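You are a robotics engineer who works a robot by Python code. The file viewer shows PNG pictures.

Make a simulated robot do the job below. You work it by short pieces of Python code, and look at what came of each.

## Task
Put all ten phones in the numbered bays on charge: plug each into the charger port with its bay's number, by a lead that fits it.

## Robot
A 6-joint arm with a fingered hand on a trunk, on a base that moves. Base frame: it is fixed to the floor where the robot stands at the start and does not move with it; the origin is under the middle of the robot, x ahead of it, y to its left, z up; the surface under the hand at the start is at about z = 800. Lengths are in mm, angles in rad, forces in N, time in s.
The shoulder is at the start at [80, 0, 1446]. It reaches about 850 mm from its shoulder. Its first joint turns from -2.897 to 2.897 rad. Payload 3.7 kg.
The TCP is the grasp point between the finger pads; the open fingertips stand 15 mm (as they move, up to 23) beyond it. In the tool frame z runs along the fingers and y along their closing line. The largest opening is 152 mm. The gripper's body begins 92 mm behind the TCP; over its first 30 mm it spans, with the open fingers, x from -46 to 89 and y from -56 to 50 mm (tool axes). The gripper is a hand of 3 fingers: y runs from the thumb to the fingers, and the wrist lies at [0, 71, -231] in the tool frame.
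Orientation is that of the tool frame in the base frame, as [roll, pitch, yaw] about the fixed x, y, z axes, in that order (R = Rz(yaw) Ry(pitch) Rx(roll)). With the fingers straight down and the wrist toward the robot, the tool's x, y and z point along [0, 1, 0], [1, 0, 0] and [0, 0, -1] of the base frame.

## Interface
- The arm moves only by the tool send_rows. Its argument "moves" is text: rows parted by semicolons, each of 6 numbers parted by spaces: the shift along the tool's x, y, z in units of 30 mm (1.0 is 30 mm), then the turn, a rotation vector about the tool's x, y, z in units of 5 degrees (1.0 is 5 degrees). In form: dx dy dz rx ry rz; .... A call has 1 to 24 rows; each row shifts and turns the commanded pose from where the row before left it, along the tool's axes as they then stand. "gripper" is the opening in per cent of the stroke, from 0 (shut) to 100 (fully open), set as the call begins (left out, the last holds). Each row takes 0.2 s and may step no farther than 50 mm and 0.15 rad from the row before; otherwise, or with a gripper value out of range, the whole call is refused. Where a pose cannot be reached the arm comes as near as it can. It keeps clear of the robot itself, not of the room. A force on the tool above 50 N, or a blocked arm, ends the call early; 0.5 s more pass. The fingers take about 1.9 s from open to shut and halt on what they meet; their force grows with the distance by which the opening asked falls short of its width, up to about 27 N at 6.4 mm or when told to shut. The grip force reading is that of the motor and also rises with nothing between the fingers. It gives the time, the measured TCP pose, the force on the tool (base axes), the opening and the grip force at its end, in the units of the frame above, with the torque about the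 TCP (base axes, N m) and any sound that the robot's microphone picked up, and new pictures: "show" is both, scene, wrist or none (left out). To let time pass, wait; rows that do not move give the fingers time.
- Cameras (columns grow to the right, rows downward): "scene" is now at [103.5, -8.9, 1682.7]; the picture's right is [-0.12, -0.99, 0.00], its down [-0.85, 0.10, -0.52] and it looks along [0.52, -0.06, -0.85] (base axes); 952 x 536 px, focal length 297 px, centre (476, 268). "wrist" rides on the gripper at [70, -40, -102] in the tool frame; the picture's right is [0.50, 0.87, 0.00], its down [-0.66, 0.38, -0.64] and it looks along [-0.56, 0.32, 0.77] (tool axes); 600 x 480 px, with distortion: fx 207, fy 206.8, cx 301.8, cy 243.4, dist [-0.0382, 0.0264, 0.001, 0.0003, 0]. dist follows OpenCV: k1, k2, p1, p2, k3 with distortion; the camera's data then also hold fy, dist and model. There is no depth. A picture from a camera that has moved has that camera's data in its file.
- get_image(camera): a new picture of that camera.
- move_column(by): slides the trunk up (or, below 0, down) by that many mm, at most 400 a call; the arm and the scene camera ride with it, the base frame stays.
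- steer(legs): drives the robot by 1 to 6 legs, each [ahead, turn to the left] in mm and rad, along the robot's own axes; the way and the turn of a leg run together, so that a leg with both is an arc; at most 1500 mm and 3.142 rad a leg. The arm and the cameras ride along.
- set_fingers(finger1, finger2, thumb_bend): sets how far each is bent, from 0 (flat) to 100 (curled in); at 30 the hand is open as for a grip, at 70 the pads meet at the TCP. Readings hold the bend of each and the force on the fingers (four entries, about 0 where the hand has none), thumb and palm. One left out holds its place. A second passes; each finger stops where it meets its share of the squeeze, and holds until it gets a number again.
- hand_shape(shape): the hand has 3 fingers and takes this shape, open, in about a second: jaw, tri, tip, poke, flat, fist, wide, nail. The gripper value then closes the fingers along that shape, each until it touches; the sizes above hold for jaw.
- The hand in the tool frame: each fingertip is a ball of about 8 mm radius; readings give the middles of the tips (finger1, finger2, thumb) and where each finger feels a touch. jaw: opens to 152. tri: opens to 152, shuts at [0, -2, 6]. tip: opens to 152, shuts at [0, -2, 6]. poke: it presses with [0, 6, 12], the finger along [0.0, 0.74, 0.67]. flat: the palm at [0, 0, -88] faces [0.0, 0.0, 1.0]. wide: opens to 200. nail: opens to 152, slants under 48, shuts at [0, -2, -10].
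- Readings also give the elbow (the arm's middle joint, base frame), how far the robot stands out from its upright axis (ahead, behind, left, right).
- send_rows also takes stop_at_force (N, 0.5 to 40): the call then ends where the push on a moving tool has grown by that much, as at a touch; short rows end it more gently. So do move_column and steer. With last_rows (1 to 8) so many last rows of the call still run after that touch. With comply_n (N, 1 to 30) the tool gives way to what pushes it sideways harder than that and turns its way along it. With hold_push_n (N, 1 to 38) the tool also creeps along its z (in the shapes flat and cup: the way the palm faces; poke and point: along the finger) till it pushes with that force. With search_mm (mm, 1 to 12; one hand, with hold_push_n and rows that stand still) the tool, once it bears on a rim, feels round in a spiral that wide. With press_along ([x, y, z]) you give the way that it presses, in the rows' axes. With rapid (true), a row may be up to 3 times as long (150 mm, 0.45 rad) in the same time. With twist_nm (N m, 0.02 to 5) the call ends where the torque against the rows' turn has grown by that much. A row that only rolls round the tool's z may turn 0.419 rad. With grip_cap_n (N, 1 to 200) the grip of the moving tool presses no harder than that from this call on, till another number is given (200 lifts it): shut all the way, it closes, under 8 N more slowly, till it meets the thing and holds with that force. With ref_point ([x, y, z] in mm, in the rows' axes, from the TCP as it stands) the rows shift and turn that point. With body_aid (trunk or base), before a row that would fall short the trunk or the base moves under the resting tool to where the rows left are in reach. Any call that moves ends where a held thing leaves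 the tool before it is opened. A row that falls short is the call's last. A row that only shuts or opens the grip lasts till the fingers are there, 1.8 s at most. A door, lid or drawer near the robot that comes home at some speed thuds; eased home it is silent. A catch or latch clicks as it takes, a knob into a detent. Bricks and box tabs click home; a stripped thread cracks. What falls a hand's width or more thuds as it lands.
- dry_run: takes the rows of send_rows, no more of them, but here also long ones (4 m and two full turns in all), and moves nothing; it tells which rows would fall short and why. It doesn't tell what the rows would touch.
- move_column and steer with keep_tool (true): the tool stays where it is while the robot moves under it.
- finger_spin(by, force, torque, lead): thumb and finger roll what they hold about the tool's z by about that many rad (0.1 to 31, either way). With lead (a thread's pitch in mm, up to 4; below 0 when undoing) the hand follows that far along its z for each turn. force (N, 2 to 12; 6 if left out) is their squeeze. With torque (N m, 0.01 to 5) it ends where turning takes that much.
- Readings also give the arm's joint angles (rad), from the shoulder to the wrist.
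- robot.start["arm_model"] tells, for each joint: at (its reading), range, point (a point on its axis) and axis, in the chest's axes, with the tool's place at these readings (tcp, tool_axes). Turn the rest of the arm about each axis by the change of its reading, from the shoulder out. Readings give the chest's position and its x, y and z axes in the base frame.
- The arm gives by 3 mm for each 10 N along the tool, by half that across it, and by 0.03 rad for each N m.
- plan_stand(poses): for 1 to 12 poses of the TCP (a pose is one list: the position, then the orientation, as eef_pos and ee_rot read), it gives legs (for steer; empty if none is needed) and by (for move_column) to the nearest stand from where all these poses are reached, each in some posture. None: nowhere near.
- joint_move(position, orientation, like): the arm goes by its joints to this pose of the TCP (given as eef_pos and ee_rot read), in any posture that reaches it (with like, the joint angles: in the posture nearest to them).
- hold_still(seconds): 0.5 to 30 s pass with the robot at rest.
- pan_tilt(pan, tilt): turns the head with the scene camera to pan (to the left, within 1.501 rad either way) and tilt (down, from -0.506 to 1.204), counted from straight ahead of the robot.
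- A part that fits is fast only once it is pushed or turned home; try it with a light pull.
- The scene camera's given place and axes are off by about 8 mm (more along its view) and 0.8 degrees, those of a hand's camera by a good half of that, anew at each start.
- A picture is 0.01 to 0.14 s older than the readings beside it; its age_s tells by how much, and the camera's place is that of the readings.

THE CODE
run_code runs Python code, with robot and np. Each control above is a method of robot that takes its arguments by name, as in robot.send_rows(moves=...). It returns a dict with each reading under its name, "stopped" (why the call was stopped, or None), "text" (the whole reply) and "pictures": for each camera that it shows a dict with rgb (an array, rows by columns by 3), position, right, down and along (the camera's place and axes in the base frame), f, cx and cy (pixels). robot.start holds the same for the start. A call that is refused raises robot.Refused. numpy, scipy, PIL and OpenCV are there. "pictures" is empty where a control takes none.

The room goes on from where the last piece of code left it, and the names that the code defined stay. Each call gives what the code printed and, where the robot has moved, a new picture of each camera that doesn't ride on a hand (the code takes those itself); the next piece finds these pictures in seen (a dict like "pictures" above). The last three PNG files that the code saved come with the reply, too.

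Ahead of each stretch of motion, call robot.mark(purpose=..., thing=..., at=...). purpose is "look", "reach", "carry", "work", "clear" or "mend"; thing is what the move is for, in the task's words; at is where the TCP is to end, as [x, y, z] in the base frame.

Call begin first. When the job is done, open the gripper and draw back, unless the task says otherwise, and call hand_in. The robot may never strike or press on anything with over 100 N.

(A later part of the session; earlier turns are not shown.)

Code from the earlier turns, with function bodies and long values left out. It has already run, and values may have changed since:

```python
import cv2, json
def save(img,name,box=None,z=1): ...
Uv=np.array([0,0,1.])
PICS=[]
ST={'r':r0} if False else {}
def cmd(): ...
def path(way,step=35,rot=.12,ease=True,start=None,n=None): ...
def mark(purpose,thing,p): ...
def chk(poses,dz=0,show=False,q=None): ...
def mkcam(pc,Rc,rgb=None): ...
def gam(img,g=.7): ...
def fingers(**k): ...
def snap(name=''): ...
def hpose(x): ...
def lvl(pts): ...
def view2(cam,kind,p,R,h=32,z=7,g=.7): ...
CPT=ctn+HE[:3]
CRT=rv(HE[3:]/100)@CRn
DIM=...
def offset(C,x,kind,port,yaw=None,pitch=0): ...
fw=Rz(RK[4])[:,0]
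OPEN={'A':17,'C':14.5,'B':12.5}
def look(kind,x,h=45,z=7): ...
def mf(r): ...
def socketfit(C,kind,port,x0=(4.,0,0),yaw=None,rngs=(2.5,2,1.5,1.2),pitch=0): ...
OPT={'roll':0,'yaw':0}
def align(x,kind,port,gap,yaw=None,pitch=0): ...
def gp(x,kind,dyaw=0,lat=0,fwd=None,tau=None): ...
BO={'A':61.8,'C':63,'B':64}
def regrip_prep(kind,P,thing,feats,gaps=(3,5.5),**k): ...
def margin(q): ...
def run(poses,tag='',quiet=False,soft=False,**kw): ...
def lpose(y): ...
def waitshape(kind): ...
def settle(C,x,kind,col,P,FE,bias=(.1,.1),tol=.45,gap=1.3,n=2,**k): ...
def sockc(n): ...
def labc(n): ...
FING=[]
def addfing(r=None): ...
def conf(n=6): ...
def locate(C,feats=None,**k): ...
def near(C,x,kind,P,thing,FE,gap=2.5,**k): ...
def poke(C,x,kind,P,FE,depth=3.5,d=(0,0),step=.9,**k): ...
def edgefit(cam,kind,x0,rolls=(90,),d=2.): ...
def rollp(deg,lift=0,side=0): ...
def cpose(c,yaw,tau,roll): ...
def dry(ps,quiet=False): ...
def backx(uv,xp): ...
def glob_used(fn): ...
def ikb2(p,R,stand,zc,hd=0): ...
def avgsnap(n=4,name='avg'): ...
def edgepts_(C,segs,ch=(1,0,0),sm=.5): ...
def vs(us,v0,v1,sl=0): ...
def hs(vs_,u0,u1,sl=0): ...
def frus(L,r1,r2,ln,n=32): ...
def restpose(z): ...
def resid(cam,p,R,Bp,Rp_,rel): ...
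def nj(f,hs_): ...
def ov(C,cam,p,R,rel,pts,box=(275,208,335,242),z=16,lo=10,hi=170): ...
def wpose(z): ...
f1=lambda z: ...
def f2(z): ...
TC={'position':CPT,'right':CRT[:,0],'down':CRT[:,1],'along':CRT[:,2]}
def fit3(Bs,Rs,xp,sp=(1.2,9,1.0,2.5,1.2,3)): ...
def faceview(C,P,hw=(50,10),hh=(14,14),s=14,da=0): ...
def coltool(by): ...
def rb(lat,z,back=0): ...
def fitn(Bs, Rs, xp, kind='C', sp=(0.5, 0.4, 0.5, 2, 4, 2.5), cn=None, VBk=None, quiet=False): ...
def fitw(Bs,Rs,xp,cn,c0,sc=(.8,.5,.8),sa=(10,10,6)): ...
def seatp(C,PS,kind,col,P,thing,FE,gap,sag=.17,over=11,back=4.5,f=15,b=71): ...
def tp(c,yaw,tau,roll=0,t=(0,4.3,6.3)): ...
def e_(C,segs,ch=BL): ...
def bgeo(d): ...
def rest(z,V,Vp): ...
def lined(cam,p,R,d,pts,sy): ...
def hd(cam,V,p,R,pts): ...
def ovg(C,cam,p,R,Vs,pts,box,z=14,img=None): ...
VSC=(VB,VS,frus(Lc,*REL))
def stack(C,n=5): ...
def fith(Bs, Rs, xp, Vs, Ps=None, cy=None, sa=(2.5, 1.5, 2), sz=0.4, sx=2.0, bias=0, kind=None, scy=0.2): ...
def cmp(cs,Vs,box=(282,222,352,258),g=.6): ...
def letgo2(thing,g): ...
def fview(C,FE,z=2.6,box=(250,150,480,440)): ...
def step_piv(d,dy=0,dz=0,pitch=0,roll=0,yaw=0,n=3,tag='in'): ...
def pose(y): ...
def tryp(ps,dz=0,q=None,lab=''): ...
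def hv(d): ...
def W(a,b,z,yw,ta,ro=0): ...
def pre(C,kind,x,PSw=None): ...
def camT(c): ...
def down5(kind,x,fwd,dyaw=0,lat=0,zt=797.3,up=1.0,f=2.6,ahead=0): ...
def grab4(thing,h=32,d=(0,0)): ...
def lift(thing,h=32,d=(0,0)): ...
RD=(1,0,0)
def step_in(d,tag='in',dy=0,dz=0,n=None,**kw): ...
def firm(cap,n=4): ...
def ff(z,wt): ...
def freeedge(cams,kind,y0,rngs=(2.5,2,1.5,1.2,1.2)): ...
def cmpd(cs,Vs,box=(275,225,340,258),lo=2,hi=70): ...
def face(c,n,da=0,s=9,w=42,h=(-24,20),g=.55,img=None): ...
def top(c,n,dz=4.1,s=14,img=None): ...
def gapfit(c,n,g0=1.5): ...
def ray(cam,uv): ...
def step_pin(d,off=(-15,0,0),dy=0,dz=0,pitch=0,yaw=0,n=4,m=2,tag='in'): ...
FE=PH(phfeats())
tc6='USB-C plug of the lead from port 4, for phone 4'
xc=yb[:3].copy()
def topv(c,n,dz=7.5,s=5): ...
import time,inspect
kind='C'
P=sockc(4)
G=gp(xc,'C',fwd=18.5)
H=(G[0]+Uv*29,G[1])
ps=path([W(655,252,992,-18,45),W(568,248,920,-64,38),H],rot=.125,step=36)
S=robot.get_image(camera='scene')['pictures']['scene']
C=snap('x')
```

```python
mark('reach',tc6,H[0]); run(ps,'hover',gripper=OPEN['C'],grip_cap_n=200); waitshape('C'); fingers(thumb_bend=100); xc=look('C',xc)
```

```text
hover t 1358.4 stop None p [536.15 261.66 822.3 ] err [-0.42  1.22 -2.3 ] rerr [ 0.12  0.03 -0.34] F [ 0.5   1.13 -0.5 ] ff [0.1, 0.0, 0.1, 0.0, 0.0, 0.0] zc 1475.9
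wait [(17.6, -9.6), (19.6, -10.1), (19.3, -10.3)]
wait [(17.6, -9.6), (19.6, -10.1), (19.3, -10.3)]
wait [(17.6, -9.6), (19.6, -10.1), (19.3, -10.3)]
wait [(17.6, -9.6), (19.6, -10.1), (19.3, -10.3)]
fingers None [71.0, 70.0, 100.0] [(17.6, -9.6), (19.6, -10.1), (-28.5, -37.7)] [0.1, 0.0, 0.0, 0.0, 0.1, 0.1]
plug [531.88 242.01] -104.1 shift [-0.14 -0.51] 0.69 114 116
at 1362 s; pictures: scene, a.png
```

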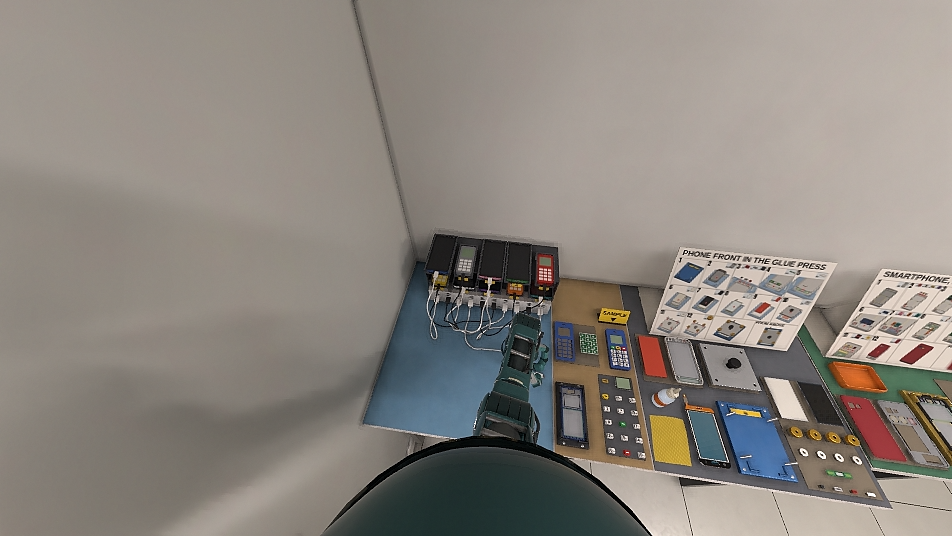

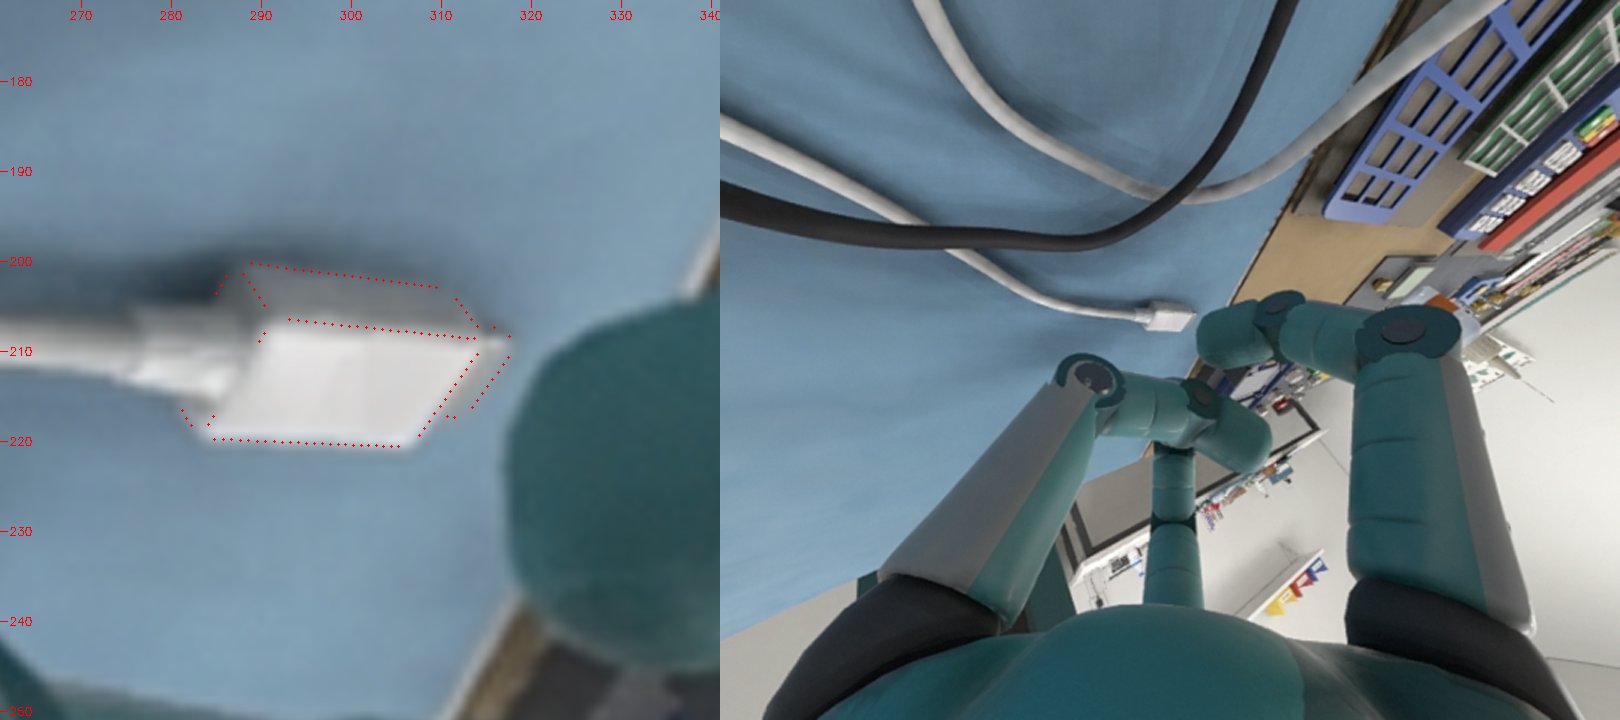

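```python
print(BO,OPEN); r=ST['r']; print(r['fingertips'],r['bend'],r.get('touch'),lvl(r['fingertips'][:2]))
cam=PICS[-1]['cam']; y,PS=edgefit(cam,'C',xc,rolls=(0,)); print(y[:2],np.degrees(y[2:]))
save(view2(cam,'C',*PS,h=30,z=14),'a.png')
```

```text
{'A': 62.7, 'C': 63, 'B': 64} {'A': 17, 'C': 14.5, 'B': 12.5}
[[15.1, 9.0, -9.6], [-17.2, 9.5, -10.1], [-0.1, 28.5, -37.7]] [71.0, 70.0, 100.0] None [array([ 3. , 15.1, 12.8]), array([  3.2, -17.2,  13.5])]
[(np.float64(88.6), [532.0, 242.1, -104.0, -0.0, -0.7]), (np.float64(88.4), [531.9, 242.1, -104.2, -0.0, -0.5]), (np.float64(88.4), [531.9, 242.1, -104.2, 0.0, -0.6])]
[531.98 242.06] [-104.     -0.     -0.69]
at 1362 s; pictures: a.png
```

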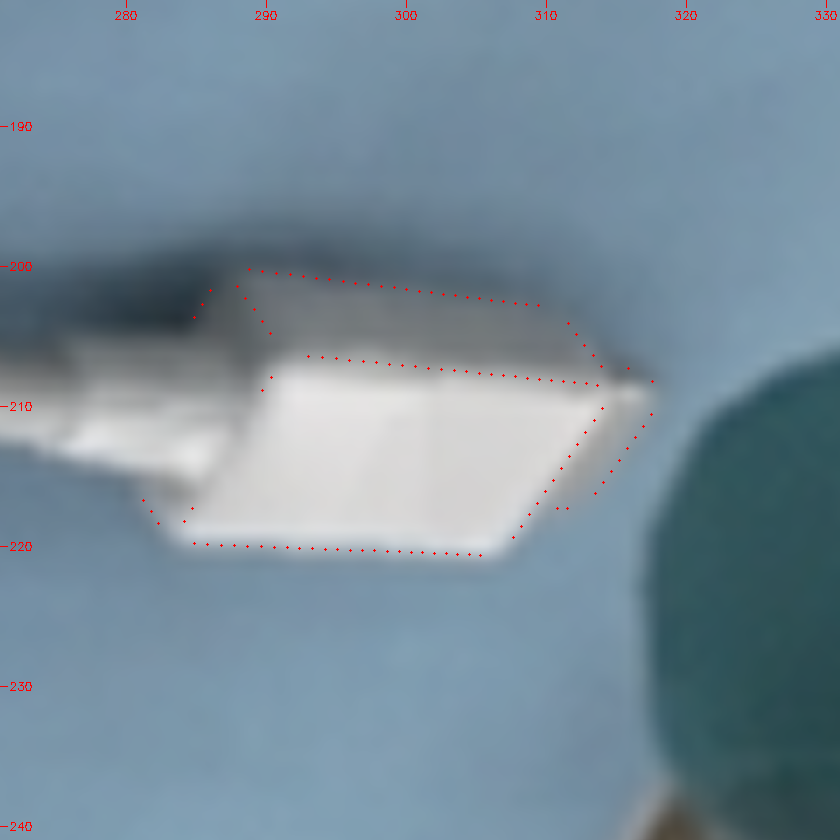

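```python
xc=np.r_[y[:2],y[2]]
mark('reach',tc6,gp(xc,'C',fwd=18.5)[0]); Cpre=down5('C',xc,18.5,lat=.8,zt=797.8,up=1.1); xp=pre(Cpre,'C',xc)
```

```text
{'a touch in row 4; it went on from row 8': ''}
touch t 1364.9 stop None p [538.82 259.72 798.7 ] err [ 1.59 -0.1   5.  ] rerr [ 0.13 -0.15 -0.28] F [-0.13  0.48  0.  ] ff [0.0, 0.0, 0.0, 0.0, 0.1, 0.1] zc 1475.9
z 798.7 [0.0, 0.0] [] [array([ 3. , 15.1, 12.8]), array([  3.2, -17.2,  13.5])]
xpre [19.4  -2.27  6.2   0.31 -3.88 -0.07]
at 1365 s; pictures: scene, b.png, a.png
```

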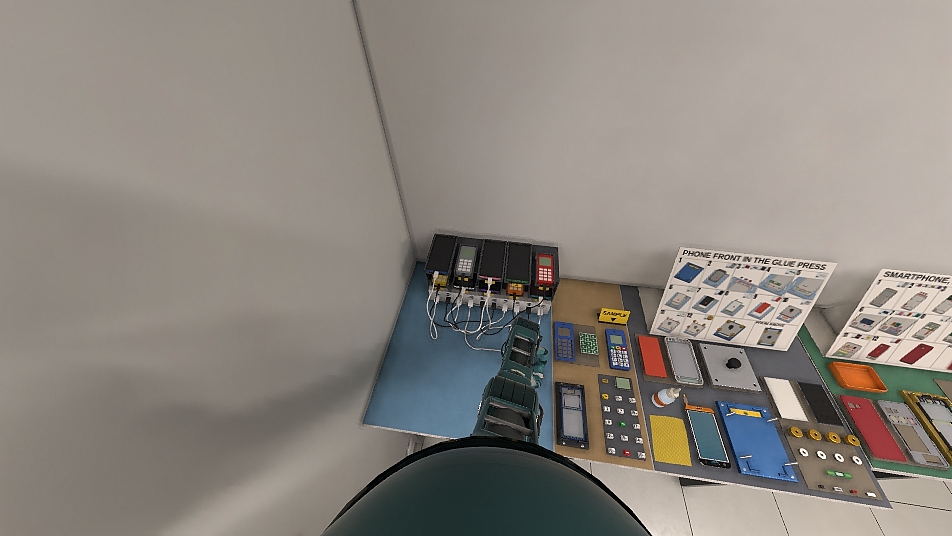

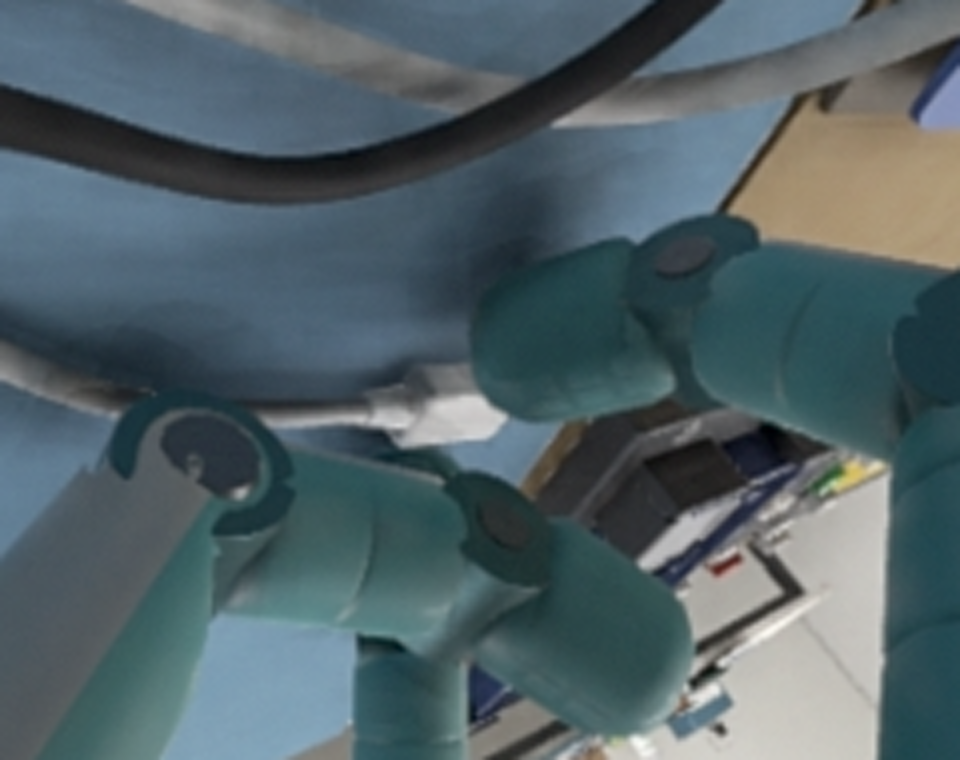

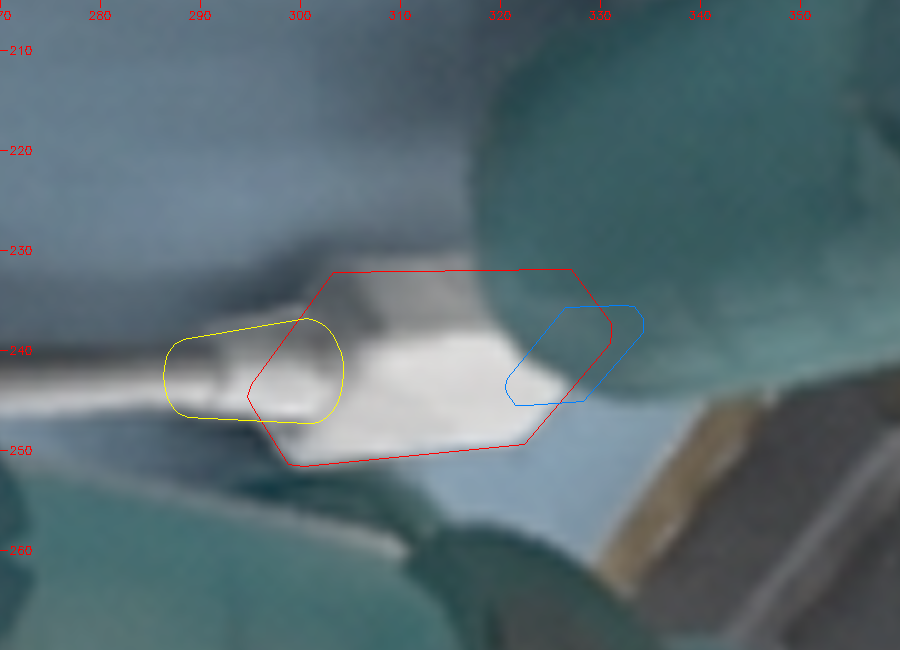

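```python
r=fingers(finger1=100,finger2=100); print(lvl(r['fingertips'][:2]),lvl([q for q in r['touch'][:2] if q is not None]) if r.get('touch') else None, mf(r))
C=snap('pinch'); save(cv2.resize(gam(C['rgb'],.8)[170:310,230:410],None,fx=6,fy=6,interpolation=cv2.INTER_CUBIC),'b.png')
```

```text
fingers None [72.0, 72.0, 100.0] [(13.6, -8.5), (16.6, -9.3), (-29.8, -40.0)] [12.9, 12.9, 0.0, 0.0, 0.1, 0.0]
[array([ 1.5, 11.9, 10.7]), array([  2.8, -14.2,  12.4])] [array([7.2, 5.1, 6.5]), array([ 7.4, -7.1,  6. ])] [-0.21  0.27  0.69]
at 1366 s; pictures: scene, b.png
```

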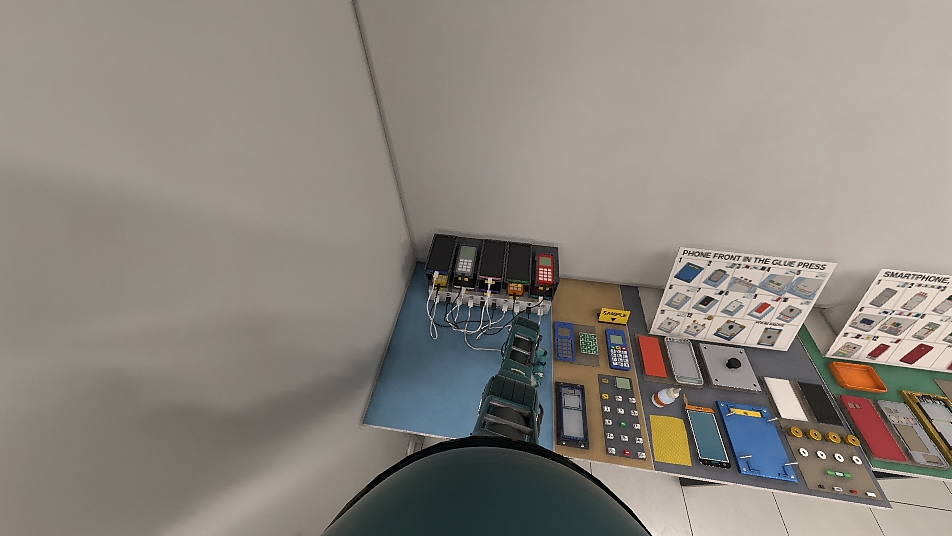

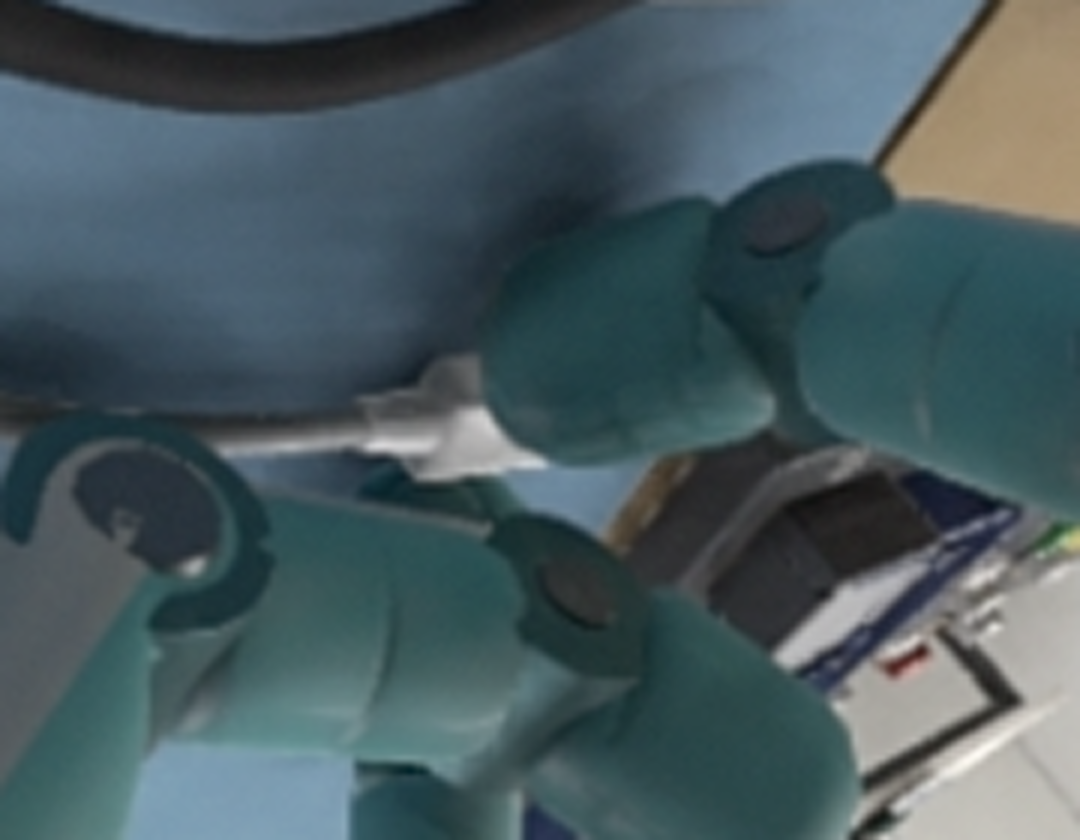

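```python
C=lift(tc6,d=(2,8)); xl=np.array([19.4,-1.0,6.4,0,-3,0])
print(conf())
Cs=stack(C,6); cam=mkcam(cmd()[0]+cmd()[1]@CPT,cmd()[1]@CRT,C['rgb'])
save(cv2.resize(gam(Cs['rgb'],.8)[170:310,230:410].astype(np.uint8),None,fx=6,fy=6,interpolation=cv2.INTER_CUBIC),'b.png')
save(gam(C['rgb'],.8),'a.png',z=2)
```

```text
lift t 1367.3 stop None p [538.89 268.64 830.4 ] err [-0.34  0.82  4.7 ] rerr [ 0.06  0.28 -0.34] F [ 0.48  0.13 -0.4 ] ff [12.9, 13.0, 0.1, 0.0, 0.1, 0.0] zc 1475.9
[array([ 1.5, 11.9, 10.7]), array([  2.8, -14.2,  12.4])] [array([7. , 5.1, 6.2]), array([ 7.1, -6.9,  5.7])]
(array([ 7.18, -1.05,  6.1 ]), np.float64(0.165))
noise 5.581138816303464
at 1367 s; pictures: scene, b.png, a.png
```

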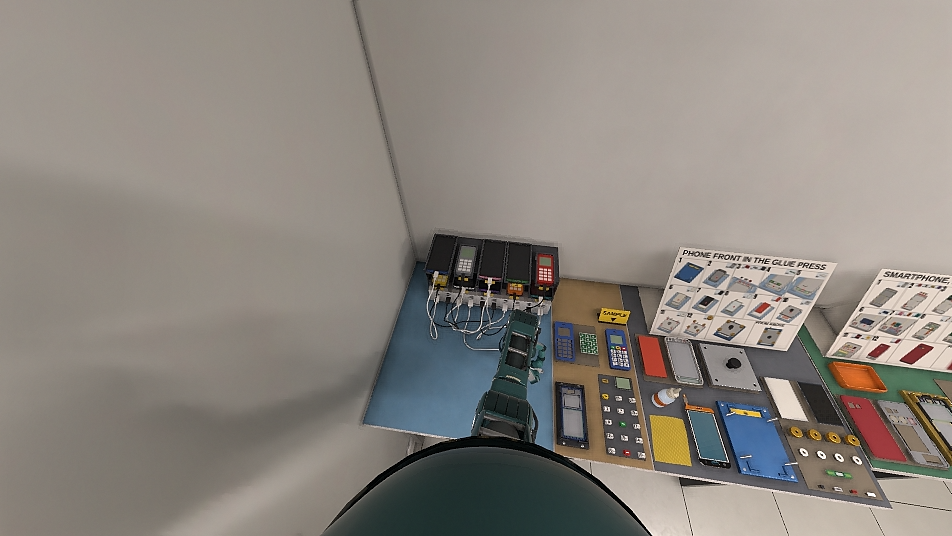

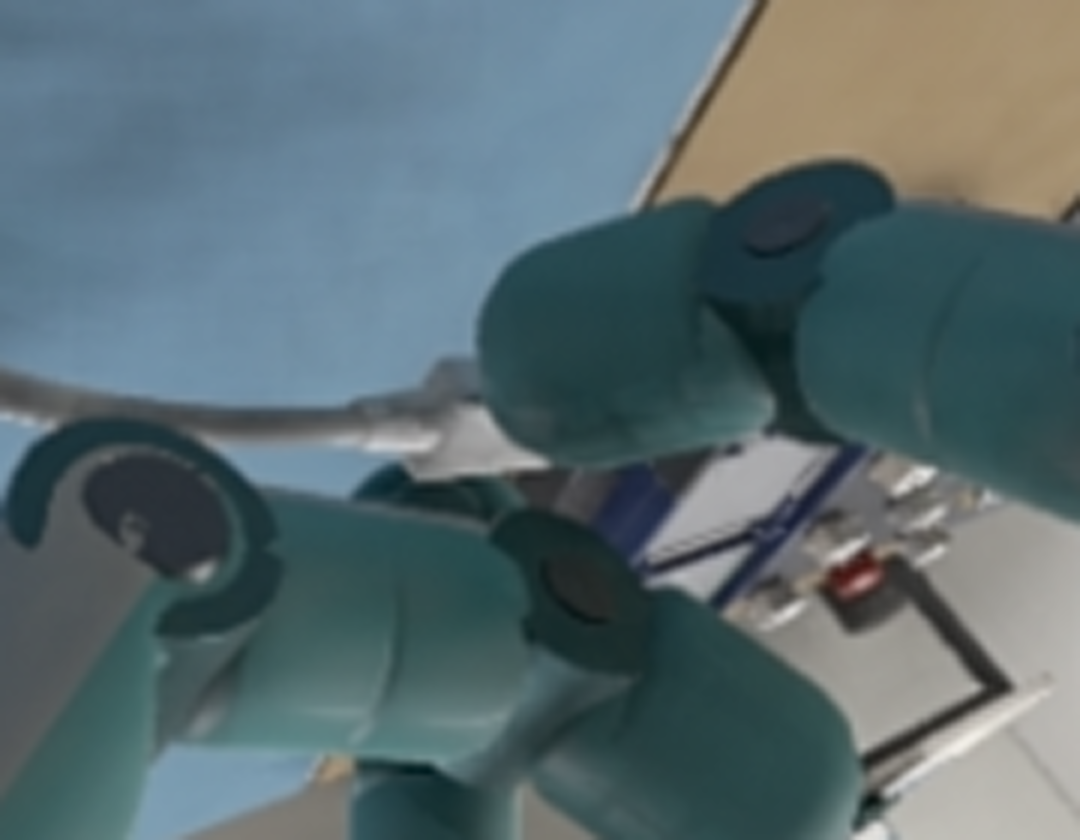

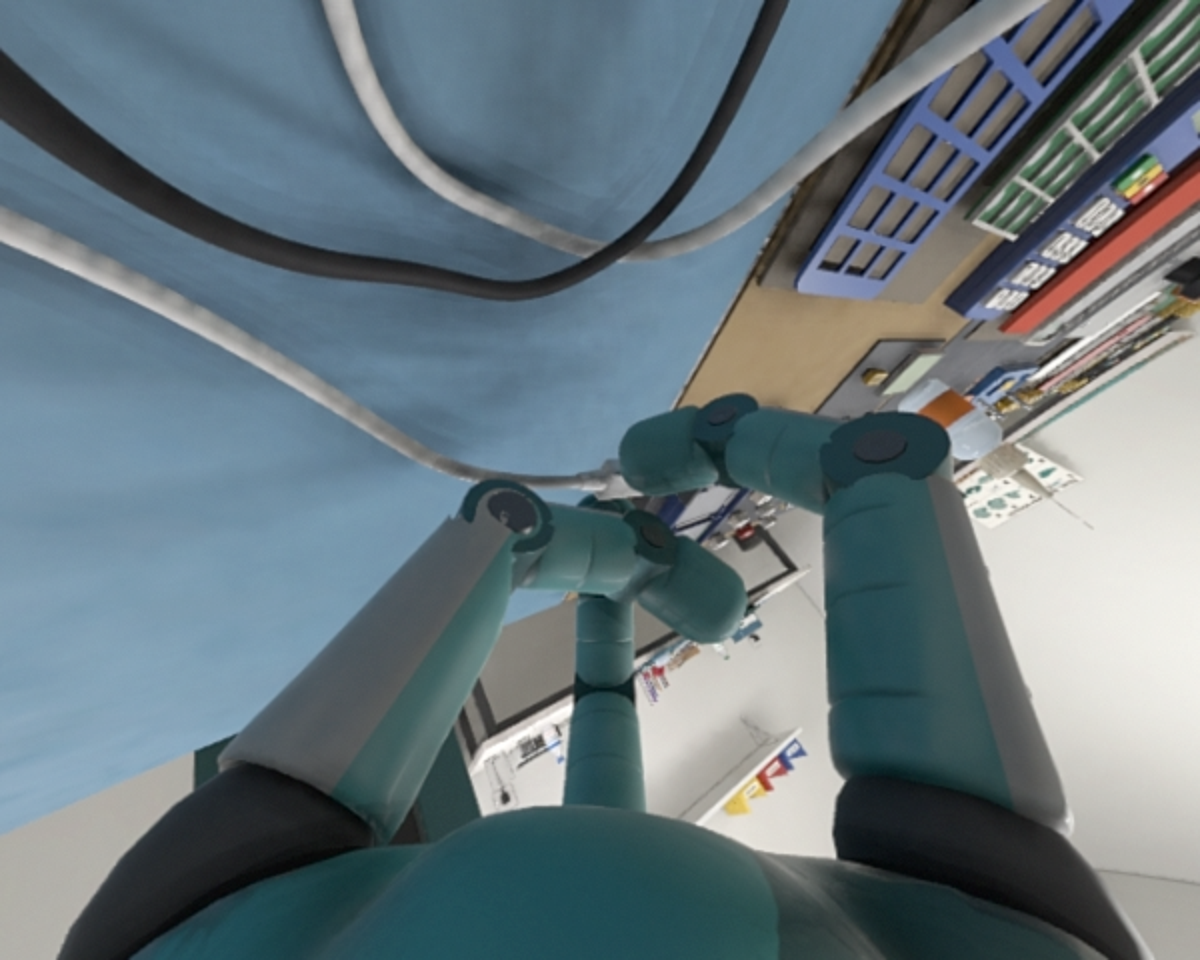

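```python
x=xl.copy(); cmp((Cs,),VSC)
xg=np.array([19.4,-1.0,6.6,0,1.5,0])
T=align(xg,'C',P,15); print(T[0],np.degrees(np.arctan2(T[1][1,1],T[1][0,1])))
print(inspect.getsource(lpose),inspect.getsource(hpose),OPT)
ps=path([W(527,298,892,-80,36),W(545,332,968,-42,40),W(635,346,992,-6,40),(T[0]-fw*22+Uv*3,T[1]),T],rot=.12,step=30)
print(len(ps),chk(ps)[:2]); dry(ps)
for p,R in ps: print(p.round(0),(p+R@CPT).round(0))
```

```text
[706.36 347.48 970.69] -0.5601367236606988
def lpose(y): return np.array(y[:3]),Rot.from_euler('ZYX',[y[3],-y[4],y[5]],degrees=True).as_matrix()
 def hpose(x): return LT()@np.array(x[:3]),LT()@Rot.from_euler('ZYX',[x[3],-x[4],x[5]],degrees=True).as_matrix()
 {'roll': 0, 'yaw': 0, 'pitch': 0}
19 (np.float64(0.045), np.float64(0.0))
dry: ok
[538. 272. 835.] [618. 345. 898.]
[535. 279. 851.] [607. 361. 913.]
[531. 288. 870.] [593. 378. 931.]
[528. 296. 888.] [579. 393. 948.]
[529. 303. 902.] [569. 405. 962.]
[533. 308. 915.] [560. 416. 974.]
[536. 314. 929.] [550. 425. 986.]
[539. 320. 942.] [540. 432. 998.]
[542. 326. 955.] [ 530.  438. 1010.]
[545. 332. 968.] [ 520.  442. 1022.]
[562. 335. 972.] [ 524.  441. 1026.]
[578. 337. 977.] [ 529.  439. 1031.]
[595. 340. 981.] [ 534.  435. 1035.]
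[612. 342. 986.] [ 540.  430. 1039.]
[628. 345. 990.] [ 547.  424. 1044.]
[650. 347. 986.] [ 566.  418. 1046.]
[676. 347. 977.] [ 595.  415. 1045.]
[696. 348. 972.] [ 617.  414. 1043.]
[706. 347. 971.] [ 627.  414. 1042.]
at 1367 s; pictures: scene, a.png
```

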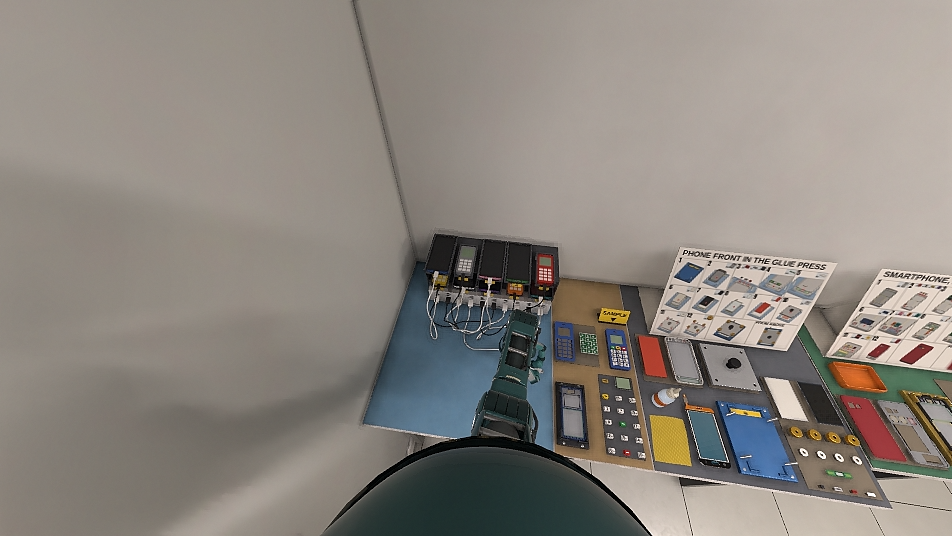

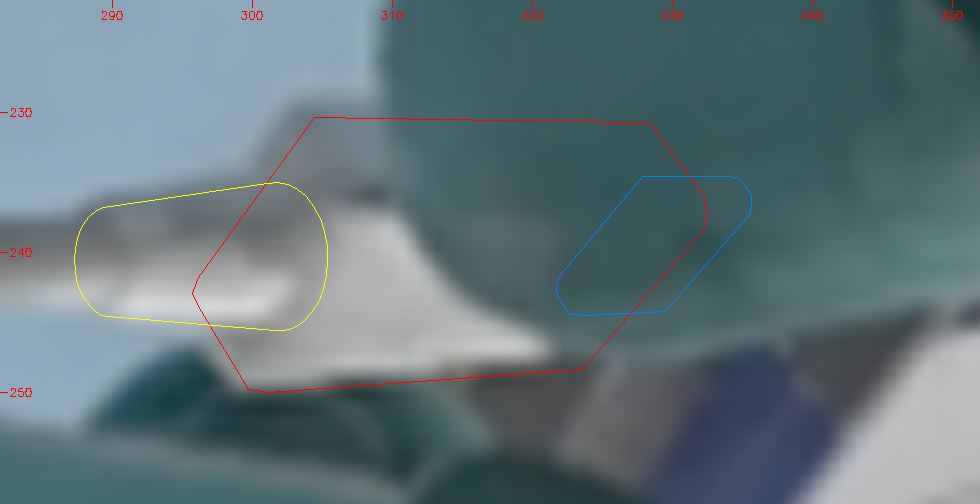

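```python
w,e,Q=chk(ps); print([round(margin(q),2) for q in Q]); print(Q[-1])
for pit in(-3,0,3,6,9):
    xg2=np.array([19.4,-1.0,6.6,0,pit,0]); L=[align(xg2,'C',P,g) for g in(15,2,-5)]
    w,e,Q2=chk(L,q=Q[-1]); print(pit,w,e,[round(margin(q),3) for q in Q2],Q2[-1].round(2),np.degrees(np.arccos(-L[0][1][2,2])).round(1))
print([ (j['range']) for j in robot.start['arm_model']['joints']] if 'joints' in robot.start['arm_model'] else robot.start['arm_model'])
```

```text
[np.float64(0.62), np.float64(0.57), np.float64(0.48), np.float64(0.39), np.float64(0.33), np.float64(0.28), np.float64(0.23), np.float64(0.18), np.float64(0.14), np.float64(0.09), np.float64(0.08), np.float64(0.07), np.float64(0.07), np.float64(0.06), np.float64(0.06), np.float64(0.05), np.float64(0.05), np.float64(0.1), np.float64(0.13)]
[ 0.12  0.6   0.    1.07 -0.02 -1.87 -0.1 ]
-3 0.18 0.0 [np.float64(0.18), np.float64(0.218), np.float64(0.242)] [ 0.12  0.61  0.    1.03 -0.01 -1.77 -0.1 ] 33.0
0 0.147 0.0 [np.float64(0.147), np.float64(0.19), np.float64(0.217)] [ 0.12  0.66  0.    0.96 -0.02 -1.79 -0.09] 30.0
3 0.121 0.0 [np.float64(0.121), np.float64(0.17), np.float64(0.201)] [ 0.12  0.72  0.    0.86 -0.02 -1.81 -0.09] 27.0
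6 0.103 0.0 [np.float64(0.103), np.float64(0.161), np.float64(0.2)] [ 0.12  0.78  0.    0.75 -0.03 -1.81 -0.09] 24.0
9 0.096 0.0 [np.float64(0.096), np.float64(0.17), np.float64(0.177)] [ 0.11  0.86  0.    0.6  -0.03 -1.78 -0.09] 21.0
{'at': [0.16284, 0.86673, 0.0, 0.45431, -0.11537, -2.0101, -0.17436], 'range': [[-2.86234, 2.86234], [-1.15192, 2.16421], [0.0, 0.0], [0.03491, 2.56563], [-2.86234, 2.86234], [-2.00713, 0.95993], [-3.00197, 3.00197]], 'point': [[79.9, 0.0, 98.3], [79.9, 0.0, 0.1], [157.0, -12.6, -66.2], [359.1, -45.8, -194.1], [430.6, -57.6, -248.8], [600.7, -85.5, -292.8], [555.7, -85.5, -346.4]], 'axis': [[0.0, 0.0, -1.0], [-0.1621, -0.9868, 0.0], [0.0, 0.0, 0.0], [-0.1621, -0.9868, 0.0], [0.9562, -0.1571, -0.2471], [-0.1329, -0.9848, 0.1115], [-0.6427, 0.0, -0.7661]], 'slides': [False, False, False, False, False, False, False], 'tcp': [530.0, -85.5, -523.3], 'tool_axes': [[0.0, 1.0, 0.0], [1.0, 0.0, 0.0001], [0.0001, 0.0, -1.0]]}
at 1367 s; pictures: none, as the robot has not moved
```

```python
ps=path([W(527,298,892,-80,37),W(545,332,964,-42,42),W(635,346,984,-6,41),(T[0]-fw*22+Uv*2,T[1]),T],rot=.12,step=30)
print(len(ps),chk(ps)[:2]); assert dry(ps)
mark('carry',tc6,T[0]); r=run(ps,'carry'); addfing(r); print(lvl(r['fingertips'][:2]),lvl(r['touch'][:2]))
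C=snap('front'); locate(C,FE); offset(C,xg,kind,P)
Cs=stack(C,8); x=xg.copy(); save(ovg(Cs,TC,*hpose(x),VSC,[],(282,218,352,258),img=gam(Cs['rgb'],.6)),'a.png'); save(gam(C['rgb'],.8),'b.png',z=2)
```

```text
19 (np.float64(0.055), np.float64(0.0))
dry: ok
carry t 1371.5 stop None p [705.52 345.74 974.5 ] err [-0.84 -1.74  3.81] rerr [-0.23  0.22 -0.07] F [ 0.18  0.24 -0.1 ] ff [12.7, 12.8, 0.0, 0.1, 0.0, 0.1] zc 1475.9
[array([ 1.5, 11.9, 10.7]), array([  2.8, -14.2,  12.4])] [array([6.2, 4.8, 6.4]), array([ 7.2, -6.7,  5.4])]
locate2 [0.23 0.88 1.78 0.04 0.11 0.03] sd [0.16 0.09 0.13] med 0.34 [('L3', 29), ('L8', 17), ('L9', 22), ('L10', 9), ('D5', 28), ('D6', 51), ('D7', 32), ('D8', 32), ('D9', 21), ('D10', 8)]
tip-port (fwd,left,up) [-15.26  -0.14   4.06] angle (roll,-pitch,yaw) [-0.07  0.26 -0.  ]
noise 1.095607235746112
at 1371 s; pictures: scene, a.png, b.png
```

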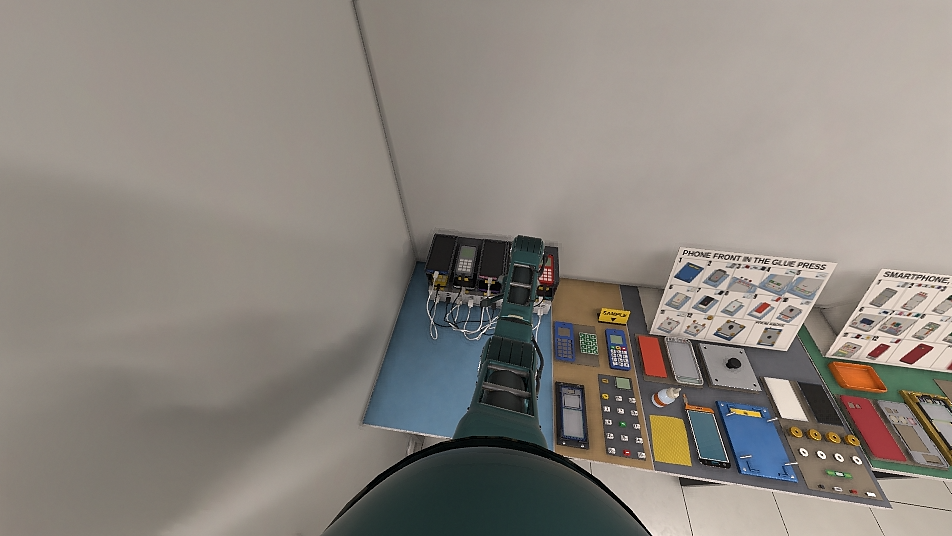

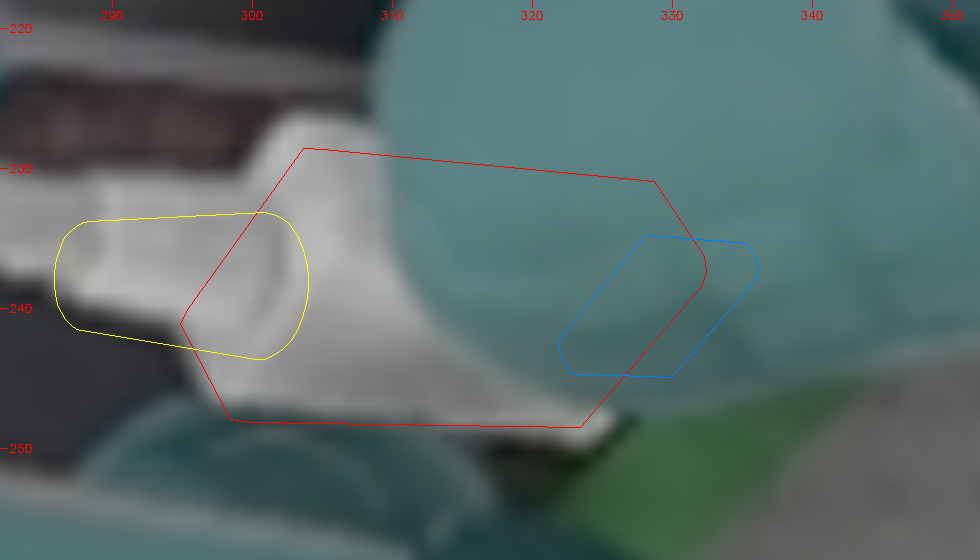

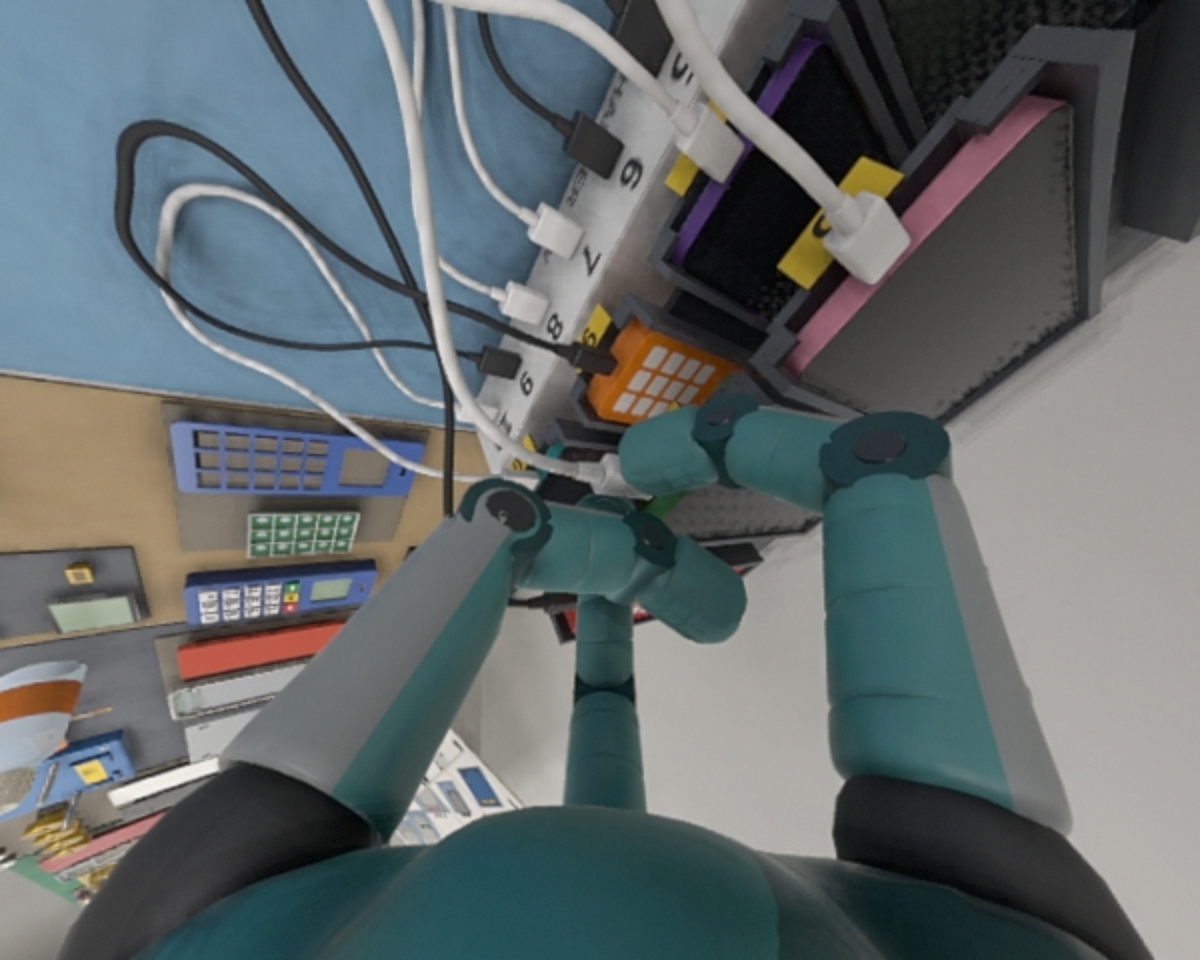

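```python
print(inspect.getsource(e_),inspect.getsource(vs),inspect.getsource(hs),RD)
Bs=np.r_[e_(Cs,vs([304,306,308],223,229),RD),e_(Cs,hs([228,229.5],297,304),RD),e_(Cs,vs([303,306,309,312,315,318,321,323.5],252,245),RD),e_(Cs,hs([243,245.5],292,300),RD),e_(Cs,hs([248.5],328,322),RD)]
Rs=np.r_[e_(Cs,vs([290,293,296,298],227,233),RD),e_(Cs,vs([289,291,293],243,237),RD)]
print(Bs,Rs)
x=fith(Bs,Rs,xl,VSC,sa=(2.5,8,4),bias=.3,sx=.8,sz=.3)
save(ovg(Cs,TC,*hpose(x),VSC,np.r_[Bs,Rs],(282,218,352,258),img=gam(Cs['rgb'],.6)),'a.png'); print(conf())
```

```text
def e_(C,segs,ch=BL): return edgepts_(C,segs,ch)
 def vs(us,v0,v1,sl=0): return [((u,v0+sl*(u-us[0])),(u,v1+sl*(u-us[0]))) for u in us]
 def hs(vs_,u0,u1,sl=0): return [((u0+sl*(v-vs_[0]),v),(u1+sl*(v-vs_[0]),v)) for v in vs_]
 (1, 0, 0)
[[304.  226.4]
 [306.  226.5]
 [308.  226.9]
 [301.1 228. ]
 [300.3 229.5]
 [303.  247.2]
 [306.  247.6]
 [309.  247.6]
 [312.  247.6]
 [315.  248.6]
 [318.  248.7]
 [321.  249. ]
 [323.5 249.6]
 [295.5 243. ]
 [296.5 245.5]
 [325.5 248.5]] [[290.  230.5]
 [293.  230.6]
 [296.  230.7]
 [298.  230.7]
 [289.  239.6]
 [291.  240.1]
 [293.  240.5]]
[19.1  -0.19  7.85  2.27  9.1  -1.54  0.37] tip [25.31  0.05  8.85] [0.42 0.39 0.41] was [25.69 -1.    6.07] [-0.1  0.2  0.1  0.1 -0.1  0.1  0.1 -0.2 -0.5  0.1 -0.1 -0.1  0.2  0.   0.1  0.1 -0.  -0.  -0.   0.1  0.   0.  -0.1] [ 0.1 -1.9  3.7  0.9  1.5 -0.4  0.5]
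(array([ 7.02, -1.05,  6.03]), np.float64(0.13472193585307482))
at 1371 s; pictures: a.png
```

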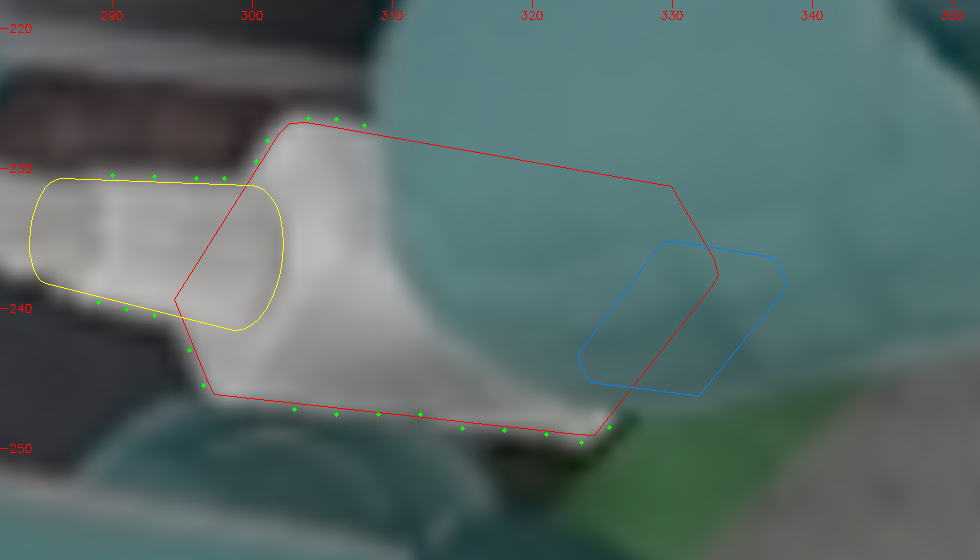

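```python
Cp=[c for c in PICS if c['name']=='pinch'][-1]; Cl=[c for c in PICS if c['name']=='lift'][-1]
xq=xp.copy(); xq[1]=-1.05
save(np.vstack([ovg(c,TC,*hpose(xq),VSC,[],(282,220,342,256),img=gam(c['rgb'],.7)) for c in (Cpre,Cp,Cl)]),'a.png'); print(xp,DIM['C'])
```

```text
[19.4  -2.27  6.2   0.31 -3.88 -0.07] (21.9, 11.8, 6.4, 6.3, 8.2, 2.4)
at 1371 s; pictures: a.png
```

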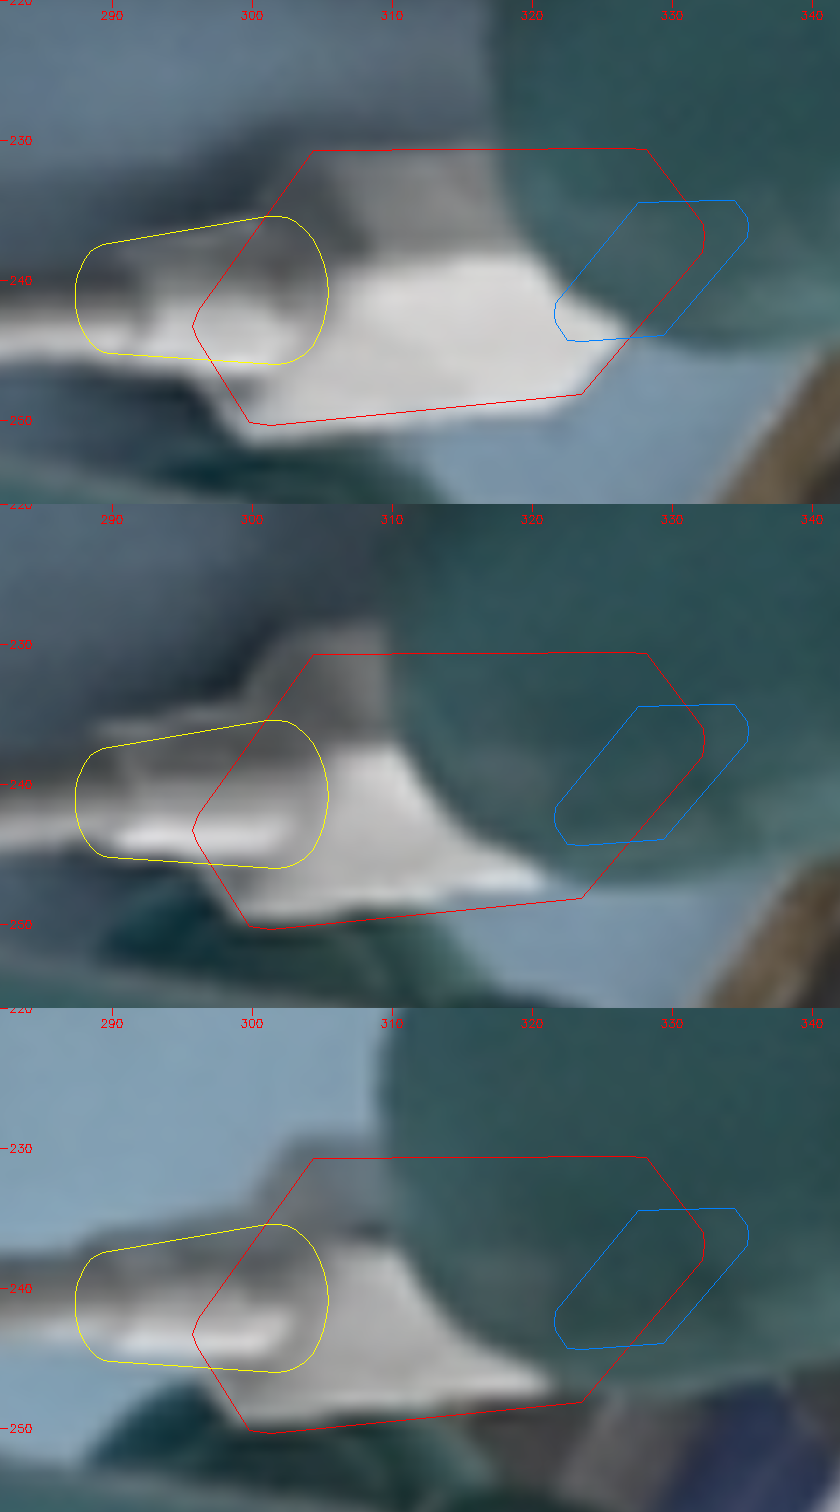

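```python
xl2=np.array([19.4,-1.0,5.6,0.3,-3.9,0])
res=[]
for sa,sz,scy in(((1.2,8,2.5),.3,.2),((1.2,8,2.5),.8,.15),((.5,8,2.5),.8,.15),((3,8,4),.8,.15),((1.2,8,1),.5,.3)):
    res.append(fith(Bs,Rs,xl2,VSC,sa=sa,bias=.3,sx=.8,sz=sz,scy=scy))
print(len(FING),[ (np.round(f,1)) for f in FING][-4:])
```

```text
[19.17 -0.32  7.74  1.98  8.84 -1.38  0.39] tip [25.39 -0.1   8.71] [0.34 0.35 0.38] was [25.69 -0.97  5.17] [-0.1  0.2  0.1  0.1 -0.   0.1  0.1 -0.2 -0.5  0.1 -0.1 -0.1  0.2 -0.   0.1  0.2 -0.1 -0.  -0.   0.   0.   0.  -0.1] [ 0.1 -1.6  2.   1.4  1.6 -0.6  0.6]
[19.49 -0.55  7.5   2.07  8.9  -1.52  0.41] tip [25.71 -0.32  8.48] [0.23 0.3  0.35] was [25.69 -0.97  5.17] [-0.1  0.2  0.1  0.1 -0.   0.1  0.1 -0.2 -0.5  0.1 -0.1 -0.1  0.2  0.   0.1  0.2 -0.1 -0.1 -0.   0.   0.   0.  -0.1] [-0.2 -0.4  1.1  1.5  1.6 -0.6  0.8]
[19.41 -0.79  7.26  0.94  7.77 -1.67  0.42] tip [25.65 -0.68  8.11] [0.24 0.27 0.34] was [25.69 -0.97  5.17] [-0.1  0.1  0.1  0.2  0.   0.   0.1 -0.2 -0.6  0.1 -0.1 -0.1  0.2 -0.   0.1  0.6 -0.1 -0.1 -0.1  0.   0.1  0.1 -0. ] [-0.1 -0.5  1.1  1.3  1.5 -0.7  0.8]
[19.51 -0.46  7.57  2.47  9.26 -1.7   0.41] tip [25.72 -0.2   8.58] [0.23 0.29 0.34] was [25.69 -0.97  5.17] [-0.1  0.2  0.1  0.  -0.1  0.1  0.1 -0.2 -0.5  0.2 -0.1 -0.1  0.2  0.   0.1  0.1 -0.  -0.  -0.   0.   0.   0.  -0.1] [-0.3 -0.4  1.1  0.7  1.6 -0.4  0.7]
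[19.14 -0.27  7.79  2.05  8.93 -0.6   0.41] tip [25.36 -0.05  8.77] [0.39 0.38 0.38] was [25.69 -0.97  5.17] [-0.   0.2  0.1  0.2  0.   0.1  0.2 -0.2 -0.5  0.2 -0.1 -0.1  0.2 -0.   0.   0.2 -0.1 -0.1 -0.1  0.   0.   0.  -0.1] [ 0.1 -1.1  1.1  1.5  1.6 -0.6  0.7]
3 [array([ 7.3, -1. ,  6.2, -1.1]), array([ 7. , -0.9,  6. , -1.1]), array([ 6.7, -1. ,  5.9, -1.1])]
at 1371 s; pictures: none, as the robot has not moved
```

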